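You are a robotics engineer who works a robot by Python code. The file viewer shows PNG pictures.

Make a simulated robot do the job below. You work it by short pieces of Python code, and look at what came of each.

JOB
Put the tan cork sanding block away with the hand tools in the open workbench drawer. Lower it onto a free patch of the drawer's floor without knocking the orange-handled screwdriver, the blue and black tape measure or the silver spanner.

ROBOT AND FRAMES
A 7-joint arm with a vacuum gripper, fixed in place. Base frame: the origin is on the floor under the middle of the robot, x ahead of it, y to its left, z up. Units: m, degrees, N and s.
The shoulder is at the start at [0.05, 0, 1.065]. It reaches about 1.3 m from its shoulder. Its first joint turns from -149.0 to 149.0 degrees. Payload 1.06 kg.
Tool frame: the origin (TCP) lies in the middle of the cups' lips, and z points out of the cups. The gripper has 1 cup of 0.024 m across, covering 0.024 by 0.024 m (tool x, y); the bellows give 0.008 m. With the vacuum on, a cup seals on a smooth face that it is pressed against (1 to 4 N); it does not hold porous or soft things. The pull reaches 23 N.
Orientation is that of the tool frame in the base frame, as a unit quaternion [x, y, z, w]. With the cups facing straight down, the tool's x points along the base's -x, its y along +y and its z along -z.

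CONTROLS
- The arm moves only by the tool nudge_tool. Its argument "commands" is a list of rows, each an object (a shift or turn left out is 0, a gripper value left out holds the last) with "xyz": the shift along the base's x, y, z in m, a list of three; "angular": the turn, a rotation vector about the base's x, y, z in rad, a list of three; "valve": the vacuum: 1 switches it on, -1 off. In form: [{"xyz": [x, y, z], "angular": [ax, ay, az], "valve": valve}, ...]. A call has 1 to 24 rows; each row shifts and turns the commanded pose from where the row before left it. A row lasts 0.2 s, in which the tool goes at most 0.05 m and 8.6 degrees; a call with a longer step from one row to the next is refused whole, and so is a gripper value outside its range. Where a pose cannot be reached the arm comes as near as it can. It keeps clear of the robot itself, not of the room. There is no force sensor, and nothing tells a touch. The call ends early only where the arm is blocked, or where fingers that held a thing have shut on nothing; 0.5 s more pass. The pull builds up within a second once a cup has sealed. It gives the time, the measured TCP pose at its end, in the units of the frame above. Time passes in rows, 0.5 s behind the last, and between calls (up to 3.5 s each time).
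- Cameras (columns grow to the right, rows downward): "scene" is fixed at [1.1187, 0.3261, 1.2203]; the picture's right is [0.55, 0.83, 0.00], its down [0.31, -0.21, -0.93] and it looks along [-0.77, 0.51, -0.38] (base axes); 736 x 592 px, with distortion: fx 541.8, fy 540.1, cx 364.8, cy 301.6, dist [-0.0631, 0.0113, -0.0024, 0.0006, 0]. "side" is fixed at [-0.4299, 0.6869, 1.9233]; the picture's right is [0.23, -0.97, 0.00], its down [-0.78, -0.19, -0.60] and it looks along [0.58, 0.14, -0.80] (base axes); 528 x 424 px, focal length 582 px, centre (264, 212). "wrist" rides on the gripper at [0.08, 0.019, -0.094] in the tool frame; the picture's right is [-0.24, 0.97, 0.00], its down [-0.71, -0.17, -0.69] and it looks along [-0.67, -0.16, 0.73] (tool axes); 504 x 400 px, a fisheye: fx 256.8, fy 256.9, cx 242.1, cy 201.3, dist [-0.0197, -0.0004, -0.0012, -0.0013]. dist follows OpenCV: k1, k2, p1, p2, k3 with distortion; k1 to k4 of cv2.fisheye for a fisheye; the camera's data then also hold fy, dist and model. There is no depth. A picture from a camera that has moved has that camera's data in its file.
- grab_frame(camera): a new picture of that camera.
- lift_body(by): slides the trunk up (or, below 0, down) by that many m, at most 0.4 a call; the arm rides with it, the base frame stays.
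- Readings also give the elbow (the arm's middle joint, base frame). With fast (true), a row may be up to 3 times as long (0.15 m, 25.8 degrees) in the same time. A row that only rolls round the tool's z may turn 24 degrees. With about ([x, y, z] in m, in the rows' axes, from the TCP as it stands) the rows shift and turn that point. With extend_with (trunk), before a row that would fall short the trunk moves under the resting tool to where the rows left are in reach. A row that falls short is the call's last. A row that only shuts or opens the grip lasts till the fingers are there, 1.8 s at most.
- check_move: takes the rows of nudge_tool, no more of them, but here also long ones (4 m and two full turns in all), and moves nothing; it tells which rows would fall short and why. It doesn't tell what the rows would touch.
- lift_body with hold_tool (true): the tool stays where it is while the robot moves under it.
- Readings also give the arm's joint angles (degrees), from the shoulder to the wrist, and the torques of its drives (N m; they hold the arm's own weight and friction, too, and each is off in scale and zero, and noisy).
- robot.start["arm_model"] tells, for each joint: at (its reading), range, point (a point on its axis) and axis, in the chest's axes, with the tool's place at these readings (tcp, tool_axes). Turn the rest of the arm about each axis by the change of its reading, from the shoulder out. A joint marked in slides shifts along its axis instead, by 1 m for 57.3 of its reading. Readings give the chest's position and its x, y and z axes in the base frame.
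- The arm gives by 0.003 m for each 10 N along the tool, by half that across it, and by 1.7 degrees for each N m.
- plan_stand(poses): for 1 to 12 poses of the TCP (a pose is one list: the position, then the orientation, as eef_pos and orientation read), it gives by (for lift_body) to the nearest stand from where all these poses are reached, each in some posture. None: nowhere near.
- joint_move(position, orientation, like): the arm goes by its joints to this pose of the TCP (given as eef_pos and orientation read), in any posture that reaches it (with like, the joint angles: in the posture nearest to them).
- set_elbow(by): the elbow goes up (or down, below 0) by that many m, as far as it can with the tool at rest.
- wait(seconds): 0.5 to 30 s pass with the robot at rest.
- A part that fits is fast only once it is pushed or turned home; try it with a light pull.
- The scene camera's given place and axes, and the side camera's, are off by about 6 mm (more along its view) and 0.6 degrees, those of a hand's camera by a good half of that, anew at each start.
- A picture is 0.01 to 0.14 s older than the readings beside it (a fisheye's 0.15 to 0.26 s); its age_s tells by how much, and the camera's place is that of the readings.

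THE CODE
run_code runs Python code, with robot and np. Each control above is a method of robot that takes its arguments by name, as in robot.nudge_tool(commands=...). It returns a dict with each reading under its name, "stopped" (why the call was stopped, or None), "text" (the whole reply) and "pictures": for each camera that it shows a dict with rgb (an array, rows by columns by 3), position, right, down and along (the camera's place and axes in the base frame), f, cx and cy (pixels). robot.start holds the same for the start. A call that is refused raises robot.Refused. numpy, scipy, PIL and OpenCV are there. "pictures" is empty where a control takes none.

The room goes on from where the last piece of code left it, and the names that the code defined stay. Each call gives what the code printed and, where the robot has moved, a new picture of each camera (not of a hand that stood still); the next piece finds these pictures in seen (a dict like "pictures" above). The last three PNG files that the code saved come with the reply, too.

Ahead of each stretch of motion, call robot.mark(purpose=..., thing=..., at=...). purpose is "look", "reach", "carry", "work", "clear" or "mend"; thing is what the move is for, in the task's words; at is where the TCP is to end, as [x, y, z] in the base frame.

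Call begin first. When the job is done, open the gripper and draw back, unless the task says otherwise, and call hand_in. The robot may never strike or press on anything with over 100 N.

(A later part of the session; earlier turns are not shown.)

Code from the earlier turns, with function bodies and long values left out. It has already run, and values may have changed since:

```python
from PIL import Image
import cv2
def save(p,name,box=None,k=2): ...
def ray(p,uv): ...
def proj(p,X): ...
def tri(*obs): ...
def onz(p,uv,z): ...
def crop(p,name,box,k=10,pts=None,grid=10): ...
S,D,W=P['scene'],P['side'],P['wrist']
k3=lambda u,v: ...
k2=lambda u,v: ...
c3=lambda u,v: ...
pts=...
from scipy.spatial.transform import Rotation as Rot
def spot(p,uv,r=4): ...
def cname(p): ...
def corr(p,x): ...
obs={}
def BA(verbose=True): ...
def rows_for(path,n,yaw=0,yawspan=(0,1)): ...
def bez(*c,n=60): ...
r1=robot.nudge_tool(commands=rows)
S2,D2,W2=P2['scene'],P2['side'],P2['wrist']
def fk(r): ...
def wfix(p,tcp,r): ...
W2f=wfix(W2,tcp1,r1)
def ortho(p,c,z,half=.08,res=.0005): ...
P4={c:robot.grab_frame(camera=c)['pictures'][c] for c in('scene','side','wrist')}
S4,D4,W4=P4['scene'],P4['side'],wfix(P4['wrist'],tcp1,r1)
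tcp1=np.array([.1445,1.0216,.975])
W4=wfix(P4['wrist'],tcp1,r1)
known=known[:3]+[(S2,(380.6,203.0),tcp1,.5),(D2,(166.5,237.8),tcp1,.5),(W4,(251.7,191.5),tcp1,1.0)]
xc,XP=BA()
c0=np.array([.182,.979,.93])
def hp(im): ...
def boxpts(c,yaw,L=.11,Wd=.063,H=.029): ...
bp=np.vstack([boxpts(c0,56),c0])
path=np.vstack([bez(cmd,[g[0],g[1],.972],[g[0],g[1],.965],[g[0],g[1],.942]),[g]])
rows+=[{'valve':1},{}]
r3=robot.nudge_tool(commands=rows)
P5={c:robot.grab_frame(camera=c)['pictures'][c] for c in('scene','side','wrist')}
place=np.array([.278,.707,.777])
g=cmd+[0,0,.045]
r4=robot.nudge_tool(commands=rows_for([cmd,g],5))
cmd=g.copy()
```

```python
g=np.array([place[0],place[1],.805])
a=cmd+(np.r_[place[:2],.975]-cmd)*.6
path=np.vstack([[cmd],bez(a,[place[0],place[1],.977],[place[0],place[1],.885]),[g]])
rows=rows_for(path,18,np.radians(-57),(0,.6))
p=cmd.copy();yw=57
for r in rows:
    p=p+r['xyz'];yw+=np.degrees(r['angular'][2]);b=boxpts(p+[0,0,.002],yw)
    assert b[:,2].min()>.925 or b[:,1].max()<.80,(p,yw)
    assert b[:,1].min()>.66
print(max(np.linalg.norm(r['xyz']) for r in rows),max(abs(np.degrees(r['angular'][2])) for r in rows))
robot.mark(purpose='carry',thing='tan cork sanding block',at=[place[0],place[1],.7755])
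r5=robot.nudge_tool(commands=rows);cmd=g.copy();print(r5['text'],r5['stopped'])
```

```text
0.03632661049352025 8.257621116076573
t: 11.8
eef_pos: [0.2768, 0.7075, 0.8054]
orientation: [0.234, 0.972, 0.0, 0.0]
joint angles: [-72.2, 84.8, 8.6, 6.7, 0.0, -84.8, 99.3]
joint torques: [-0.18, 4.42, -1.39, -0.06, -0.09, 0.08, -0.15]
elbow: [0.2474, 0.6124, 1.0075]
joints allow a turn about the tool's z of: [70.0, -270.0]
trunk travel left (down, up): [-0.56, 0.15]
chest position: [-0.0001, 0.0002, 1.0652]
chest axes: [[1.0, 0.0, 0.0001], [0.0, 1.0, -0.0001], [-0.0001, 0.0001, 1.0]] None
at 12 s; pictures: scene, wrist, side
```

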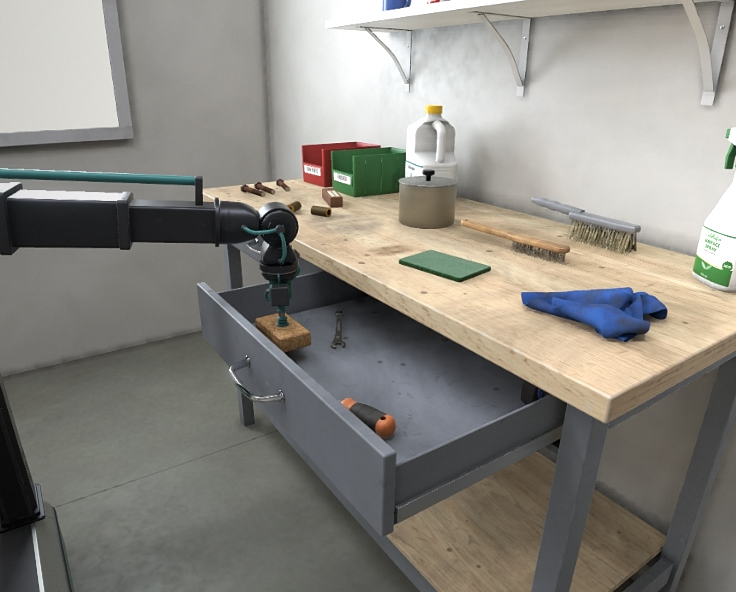

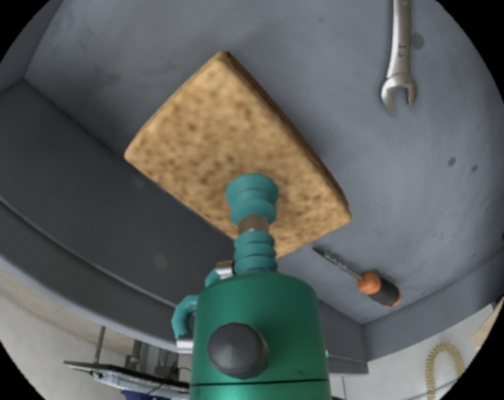

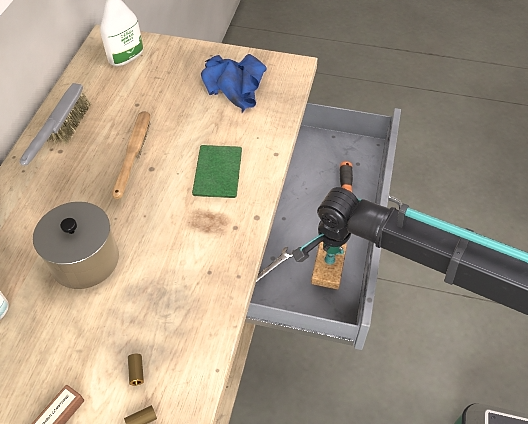

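```python
P6={c:robot.grab_frame(camera=c)['pictures'][c] for c in('scene','side','wrist')}
W6=wfix(P6['wrist'],r5['eef_pos'],r5)
ks=['fl1','fl2','fl3'];uvs=proj(corr(W6,xc),[XP[k] for k in ks]);print(uvs)
def spot2(p,uv,r):
    g=p['rgb'].astype(float).mean(2);u,v=uv
    for _ in range(4):
        iu,iv=int(round(u)),int(round(v));w=g[iv-r:iv+r+1,iu-r:iu+r+1]
        bg=np.median(np.r_[w[0],w[-1],w[:,0],w[:,-1]]);d=bg-w;d=np.clip(d-0.4*d.max(),0,None)
        yy,xx=np.mgrid[iv-r:iv+r+1,iu-r:iu+r+1];u,v=(d*xx).sum()/d.sum(),(d*yy).sum()/d.sum()
    return (u,v)
ms=[spot2(W6,uv,8) for uv in uvs];print(np.array(ms))
for k,m in zip(ks,ms): obs[k].append((W6,m,.7))
xc2,XP2=BA()
crop(W6,'a.png',(340,0,504,200),5,list(uvs))
crop(P6['scene'],'b.png',(230,270,360,370),8,proj(corr(S,xc),boxpts(np.array(r5['eef_pos'])+[0,0,.0022],0,.107,.06)))
a=cv2.cvtColor(P5['wrist']['rgb'],cv2.COLOR_RGB2GRAY).astype(np.float32);b=cv2.cvtColor(W6['rgb'],cv2.COLOR_RGB2GRAY).astype(np.float32)
def shift(a,b,box):
    x0,y0,x1,y1=box;M=np.array([[1,0,x0],[0,1,y0]],np.float32)
    cc,M=cv2.findTransformECC(a[y0:y1,x0:x1].copy(),b,M,cv2.MOTION_TRANSLATION);return round(cc,3),M[:,2]-[x0,y0]
print(shift(a,b,(180,110,250,165)))
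```

```text
[[451.9635 163.9134]
 [474.7142 170.3091]
 [418.7353  42.6821]]
[[451.4034 161.2283]
 [474.2009 167.9877]
 [409.7851  39.5297]]
cams [[-0.0011 -0.0069 -0.0062 -0.0032  0.006  -0.0037]
 [ 0.0001 -0.0026  0.0025 -0.0091 -0.0001  0.0004]
 [-0.0038  0.0007  0.004   0.0093 -0.0014 -0.0003]] z [0.9011 0.7479 0.9298] [0.0008 0.0012 0.0013] rms 0.7862551103887033
sd of bench-floor 0.0006486588313571172
knot1 [0.2862 0.8767 0.9011] [0.0009 0.0006 0.0009] [0.2, 0.2, 0.3, 0.6]
knot2 [0.4744 0.8768 0.901 ] [0.0013 0.0009 0.0009] [0.4, 0.1, 0.1]
knot3 [0.2495 0.9145 0.9011] [0.0009 0.0006 0.0009] [0.3, 0.2, 0.3, 0.5]
knot4 [0.5156 0.9315 0.901 ] [0.0014 0.0011 0.0009] [0.1, 0.1, 0.1]
knot5 [0.1311 0.9365 0.9011] [0.0007 0.0005 0.0009] [0.1, 0.2, 0.2]
fl1 [0.4046 0.8393 0.7479] [0.0013 0.0008 0.0012] [0.0, 0.3, 0.2, 0.4]
fl2 [0.4353 0.8692 0.7479] [0.0014 0.001  0.0012] [0.1, 0.2, 0.3]
fl3 [0.2851 0.839  0.7478] [0.001  0.0008 0.0012] [0.2, 0.4, 0.8, 5.4]
fl4 [0.2898 0.7115 0.748 ] [0.0012 0.0008 0.0012] [0.4, 0.3, 0.1]
A [0.1983 1.0541 0.9298] [0.0022 0.0019 0.0014] [0.2, 0.3]
B [0.1429 0.9605 0.9298] [0.0021 0.0017 0.0014] [0.4, 0.3]
C [0.0916 0.9927 0.9298] [0.0021 0.0017 0.0014] [0.3, 0.2]
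benchcorner [0.8449 0.8469 0.8976] [0.0027 0.0022 0.0018] [0.1, 0.2, 0.3]
sd neck [0.5155 0.7007 0.7672] [0.0022 0.0015 0.002 ] [0.4, 0.7, 0.1]
sd hole [0.5913 0.7126 0.7789] [0.0027 0.002  0.0023] [0.2, 0.4]
spanner [0.3064 0.808  0.7517] [0.0018 0.0015 0.0023] [0.6, 0.9, 0.2]
knot6 [0.1358 0.8766 0.9011] [0.0008 0.0007 0.0009] [0.2, 0.2]
D [0.1463 1.0844 0.9298] [0.0021 0.0019 0.0014] [0.4, 0.3]
[array([ 0.1, -0.1]), array([-0.3, -0.2]), array([-1.2,  0.5]), array([-0. ,  0.4]), array([-0. ,  0.3]), array([-0.1,  0.1])]
(0.845, array([ 0.1858, -1.4521]))
at 12 s; pictures: a.png, b.png
```

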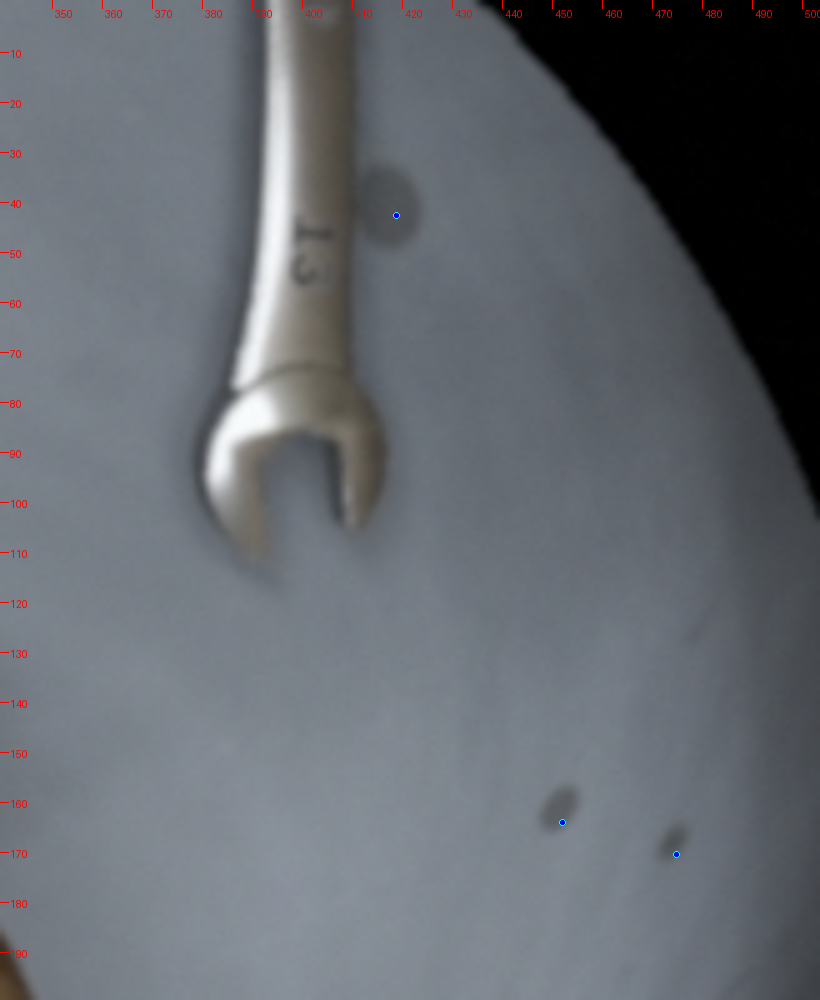

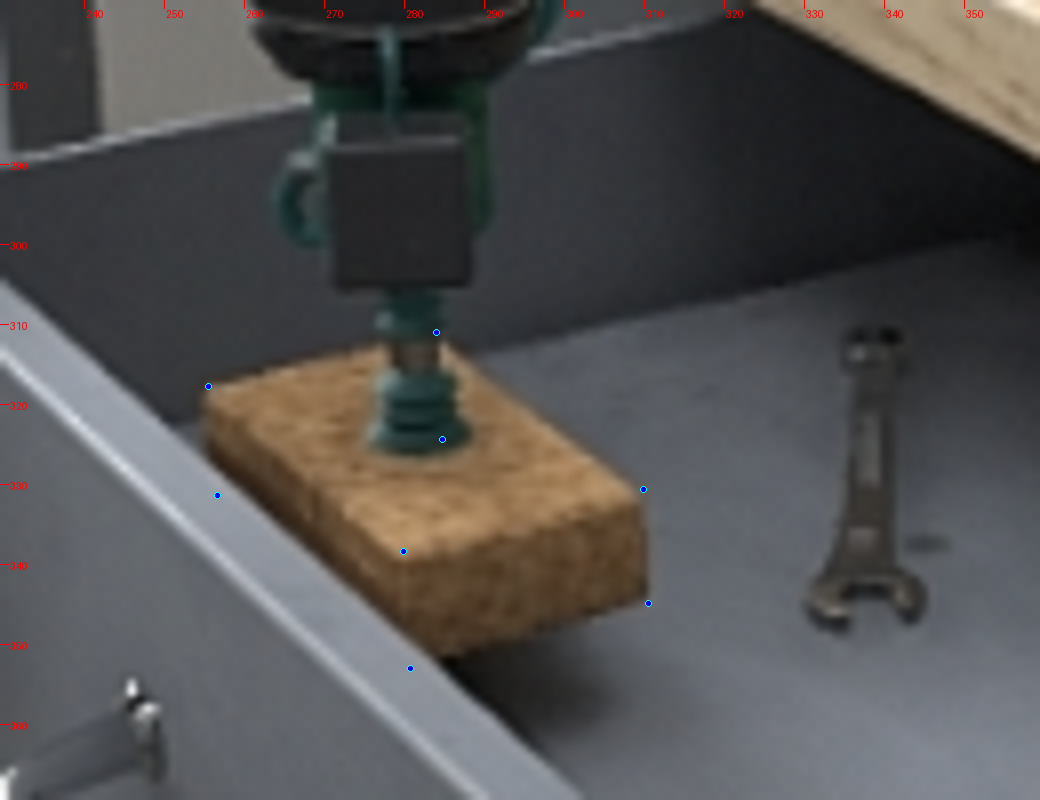

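```python
dz=.7745-r5['eef_pos'][2]
robot.mark(purpose='carry',thing='tan cork sanding block',at=[.277,.707,.7745])
fr=np.array([.12,.24,.26,.18,.11,.06,.03])
r6=robot.nudge_tool(commands=[{'xyz':[0,0,float(dz*f)]} for f in fr]);print(r6['text'],r6['stopped'])
P7={c:robot.grab_frame(camera=c)['pictures'][c] for c in('scene','side','wrist')}
G=lambda p:cv2.cvtColor(p['rgb'],cv2.COLOR_RGB2GRAY).astype(np.float32)
print('block vs hanging',shift(G(W6),G(P7['wrist']),(180,110,250,165)),'vs pick',shift(G(P5['wrist']),G(P7['wrist']),(180,110,250,165)))
crop(P7['scene'],'b.png',(230,270,360,380),8)
```

```text
t: 13.4
eef_pos: [0.2791, 0.7069, 0.7763]
orientation: [0.234, 0.972, 0.0, 0.001]
joint angles: [-72.1, 82.6, 8.6, 6.8, -0.1, -82.5, 99.2]
joint torques: [-0.06, -0.31, -1.21, 0.81, -0.05, 0.01, -0.14]
elbow: [0.2504, 0.6102, 0.979]
joints allow a turn about the tool's z of: [70.0, -270.0]
trunk travel left (down, up): [-0.56, 0.15]
chest position: [-0.0002, -0.0001, 1.0653]
chest axes: [[1.0, 0.0, 0.0002], [0.0, 1.0, 0.0002], [-0.0002, -0.0002, 1.0]] None
block vs hanging (0.986, array([ 0.108 , -0.2689])) vs pick (0.788, array([ 0.3482, -1.779 ]))
at 13 s; pictures: scene, wrist, side, b.png
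```

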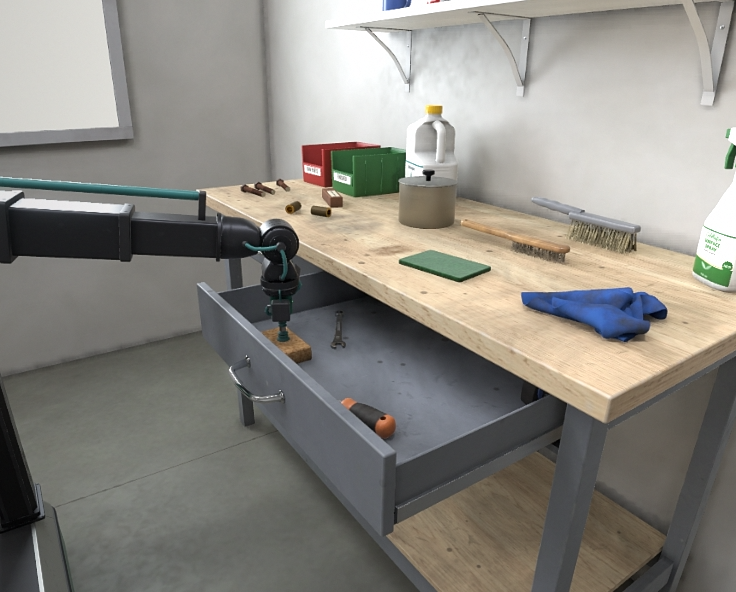

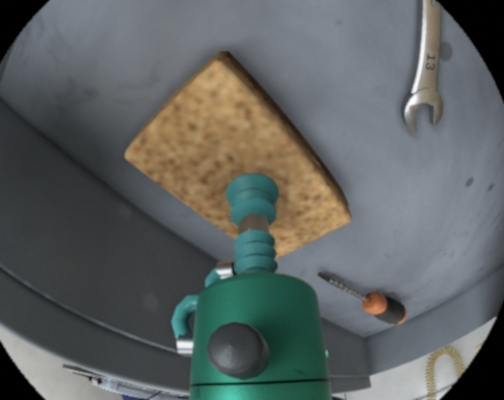

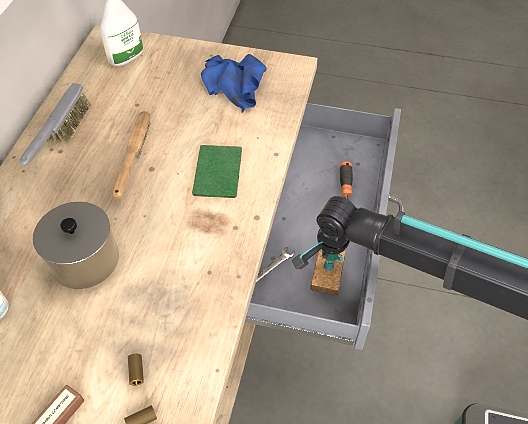

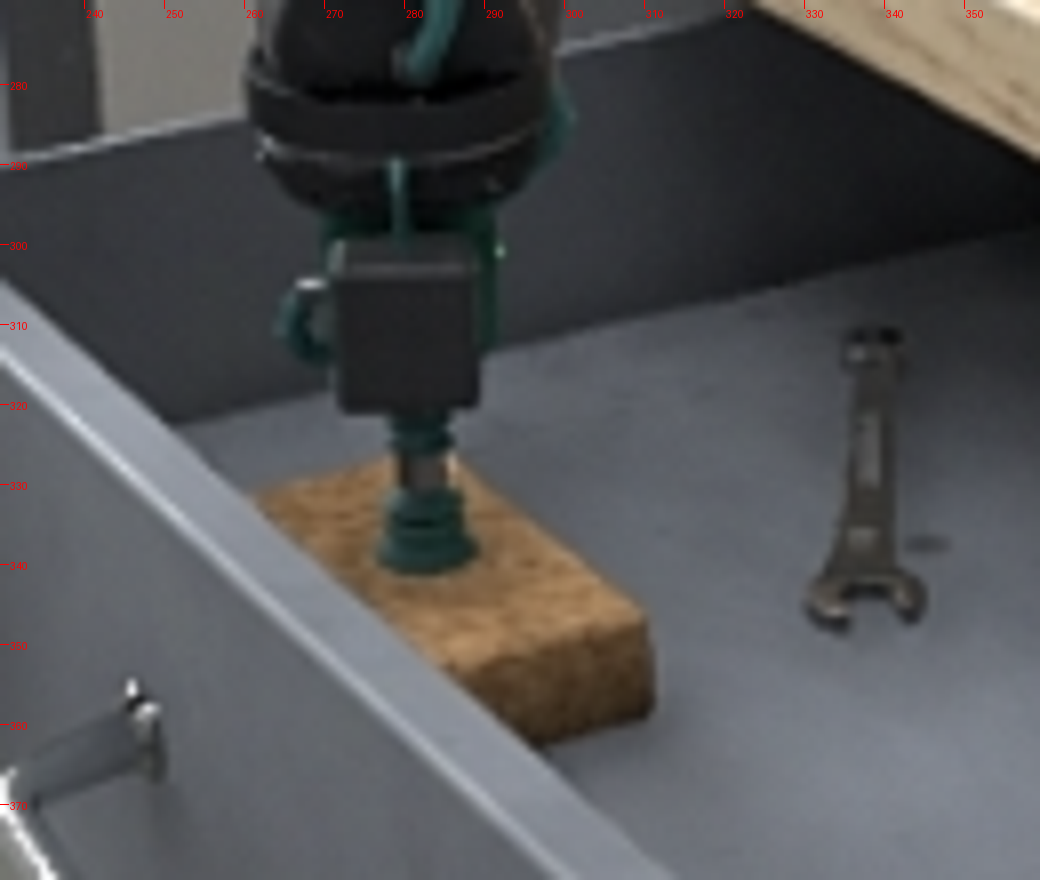

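```python
robot.mark(purpose='clear',thing='tan cork sanding block',at=[.279,.707,1.0])
rows=[{'valve':-1},{},{}]+rows_for([[0,0,.7745],[0,0,1.0]],11)
r7=robot.nudge_tool(commands=rows);print(r7['text'],r7['stopped'])
P8={c:robot.grab_frame(camera=c)['pictures'][c] for c in('scene','side','wrist')}
Image.fromarray(np.vstack([S['rgb'][260:480,180:600],P8['scene']['rgb'][260:480,180:600]])).resize((1260,1320),Image.BICUBIC).save('a.png')
Image.fromarray(np.hstack([D['rgb'][90:360,230:420],P8['side']['rgb'][90:360,230:420]])).resize((1520,1080),Image.BICUBIC).save('b.png')
print('block',shift(G(P7['scene']),G(P8['scene']),(292,335,316,364)))
for n,b in {'spanner':(325,305,352,352),'screwdriver':(345,392,400,442),'tape':(515,378,548,408),'drawer':(370,440,405,475)}.items(): print(n,shift(G(S),G(P8['scene']),b))
```

```text
t: 17.0
eef_pos: [0.2775, 0.7079, 1.0005]
orientation: [0.234, 0.972, 0.0, 0.001]
joint angles: [-72.1, 99.8, 8.7, 6.9, -0.1, -99.7, 99.2]
joint torques: [0.54, 19.7, 5.39, 4.47, -0.07, -0.05, -0.11]
elbow: [0.2488, 0.6102, 1.1777]
joints allow a turn about the tool's z of: [70.0, -270.0]
trunk travel left (down, up): [-0.56, 0.15]
chest position: [-0.0, 0.0002, 1.0652]
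chest axes: [[1.0, 0.0, 0.0], [0.0, 1.0, -0.0001], [0.0, 0.0001, 1.0]] None
block (0.977, array([ 0.2278, -0.1394]))
spanner (0.997, array([ 0.0187, -0.0591]))
screwdriver (0.999, array([-0.0026, -0.0233]))
tape (0.999, array([-0.1239, -0.0246]))
drawer (0.999, array([-0.0237,  0.0406]))
at 17 s; pictures: scene, wrist, side, a.png, b.png
```

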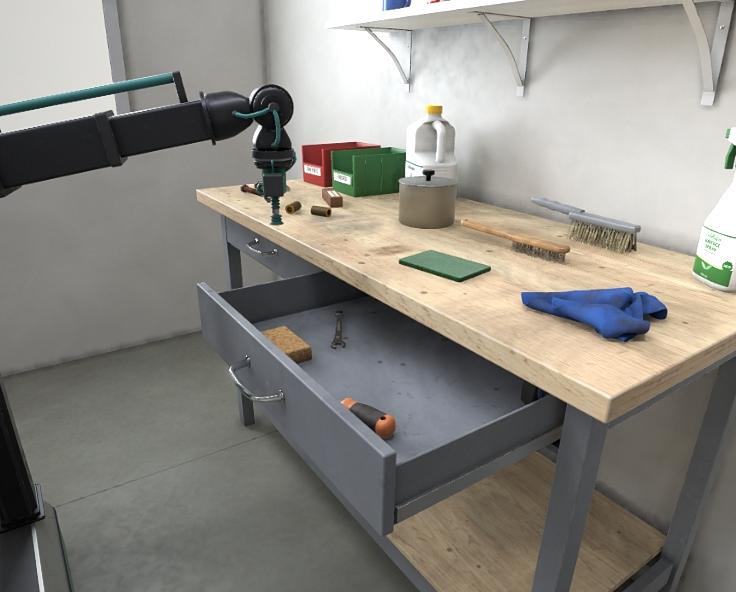

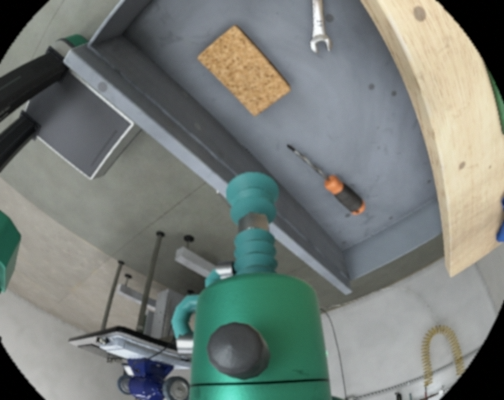

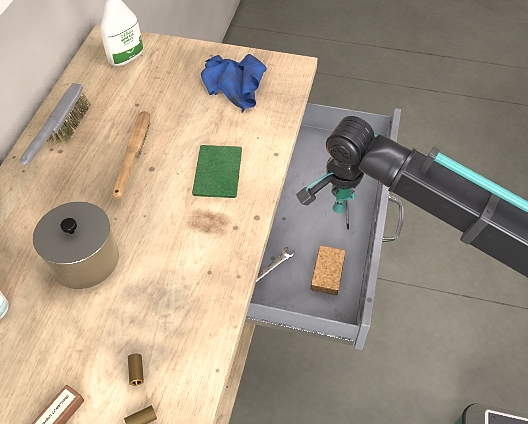

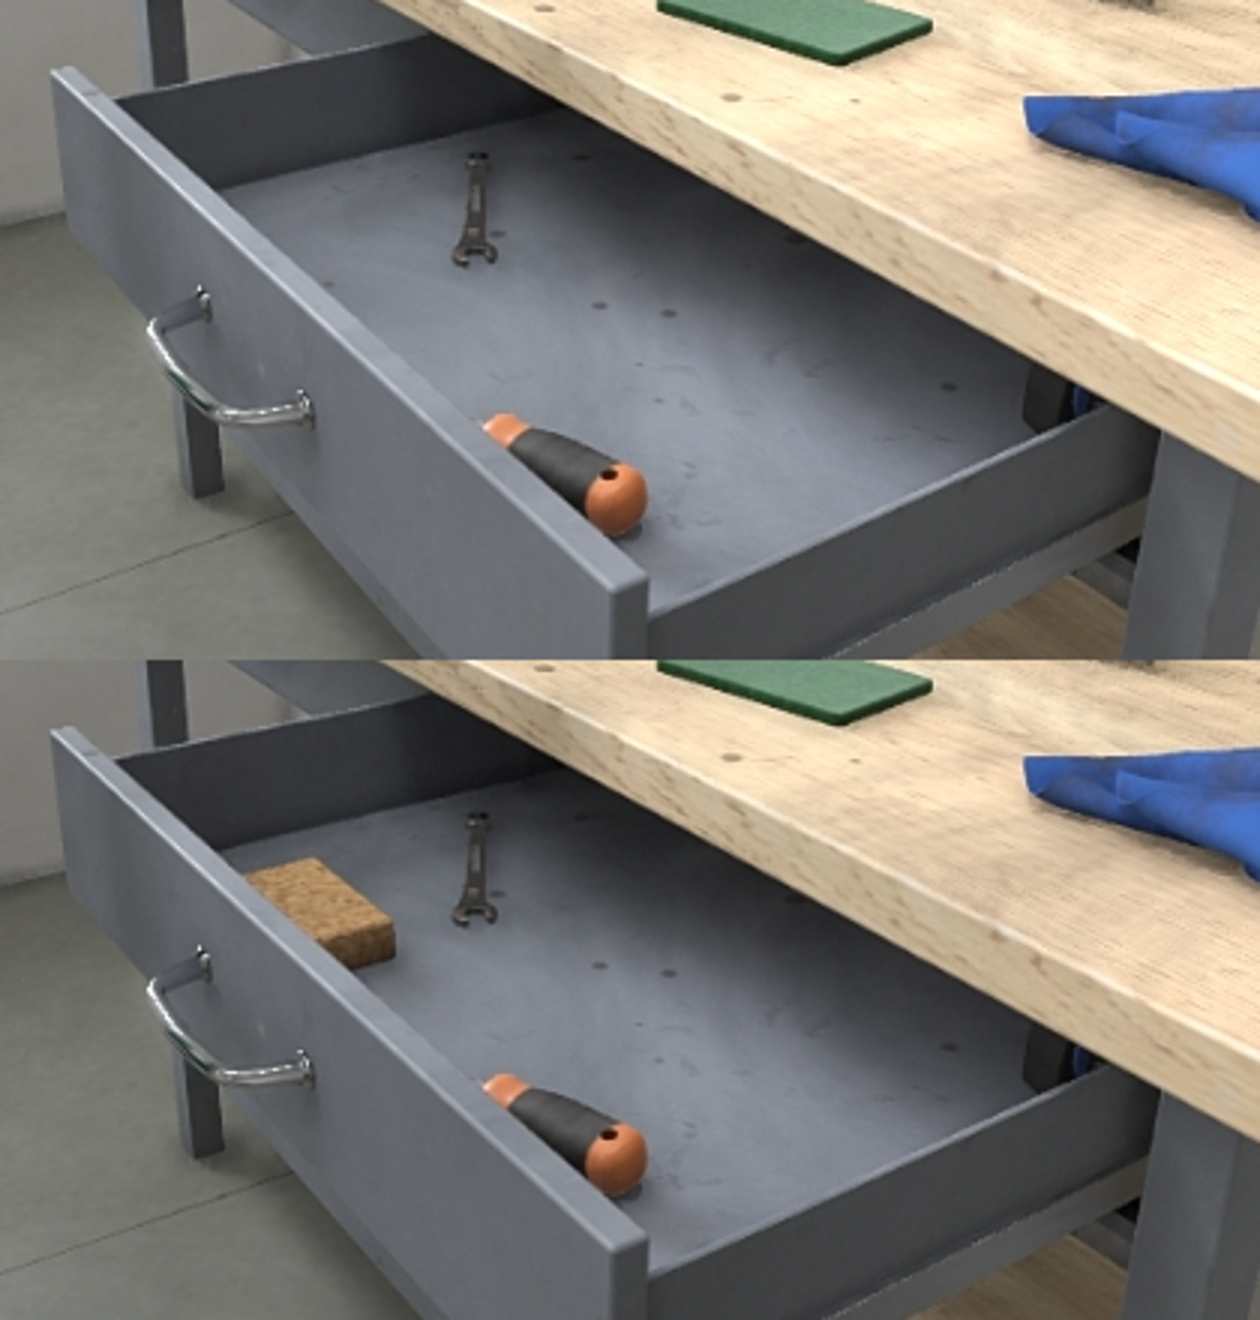

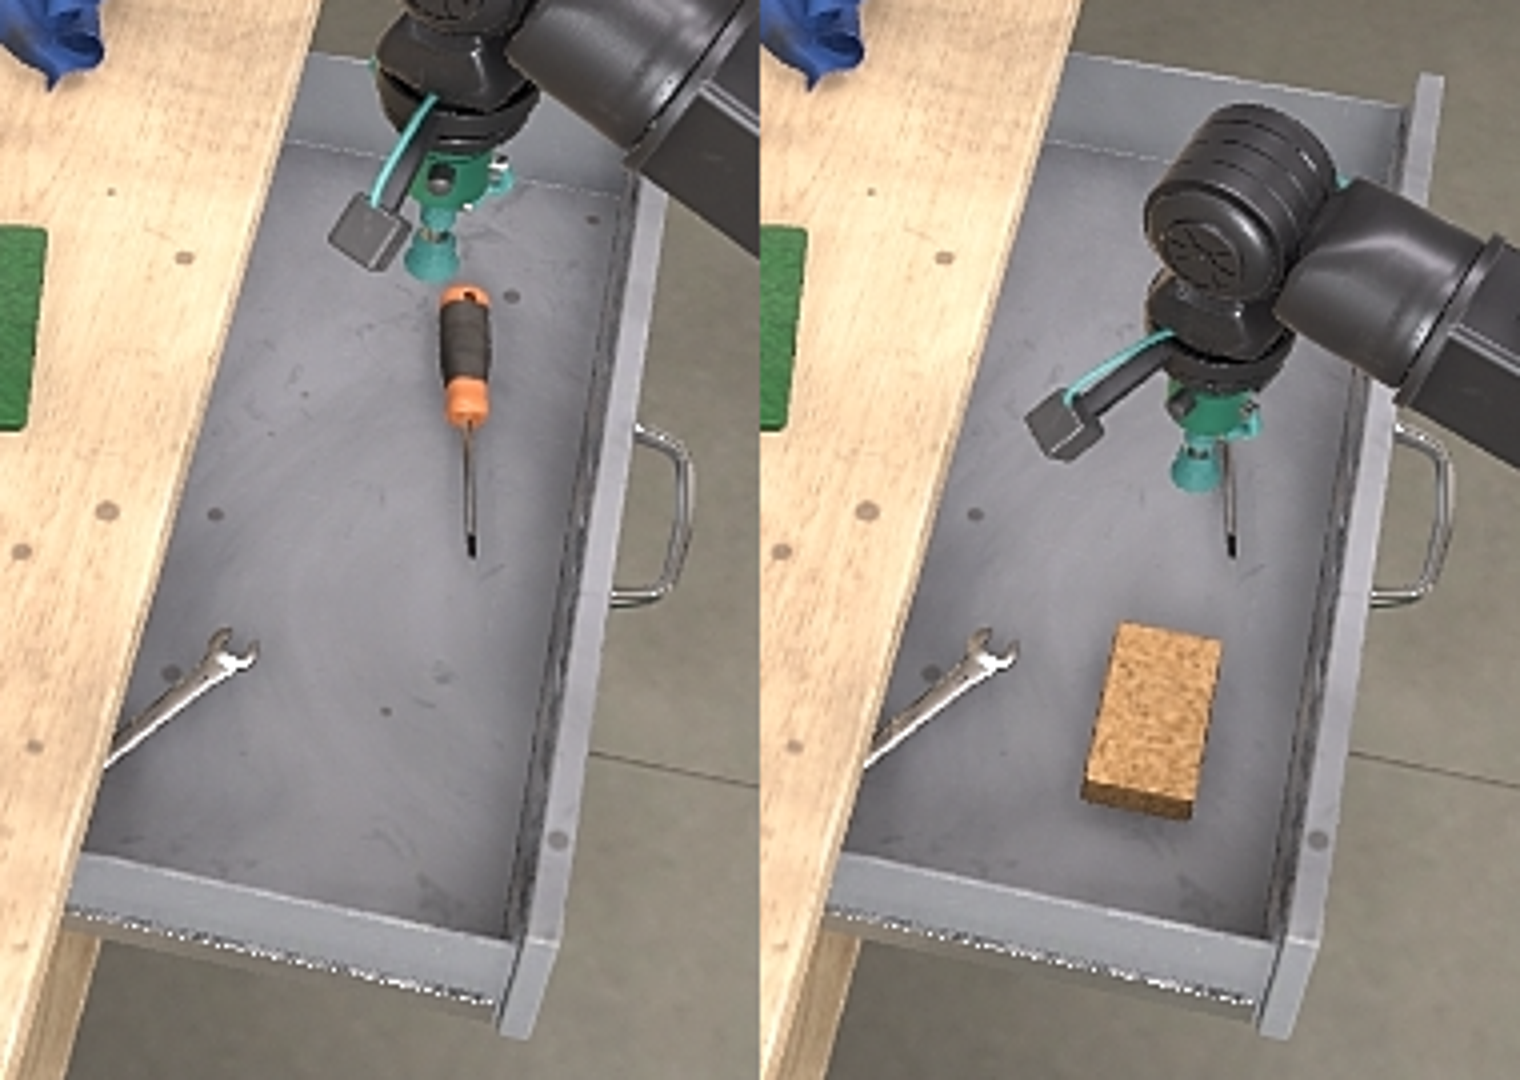

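Request:
hand_in()

```text
Handed in.
```

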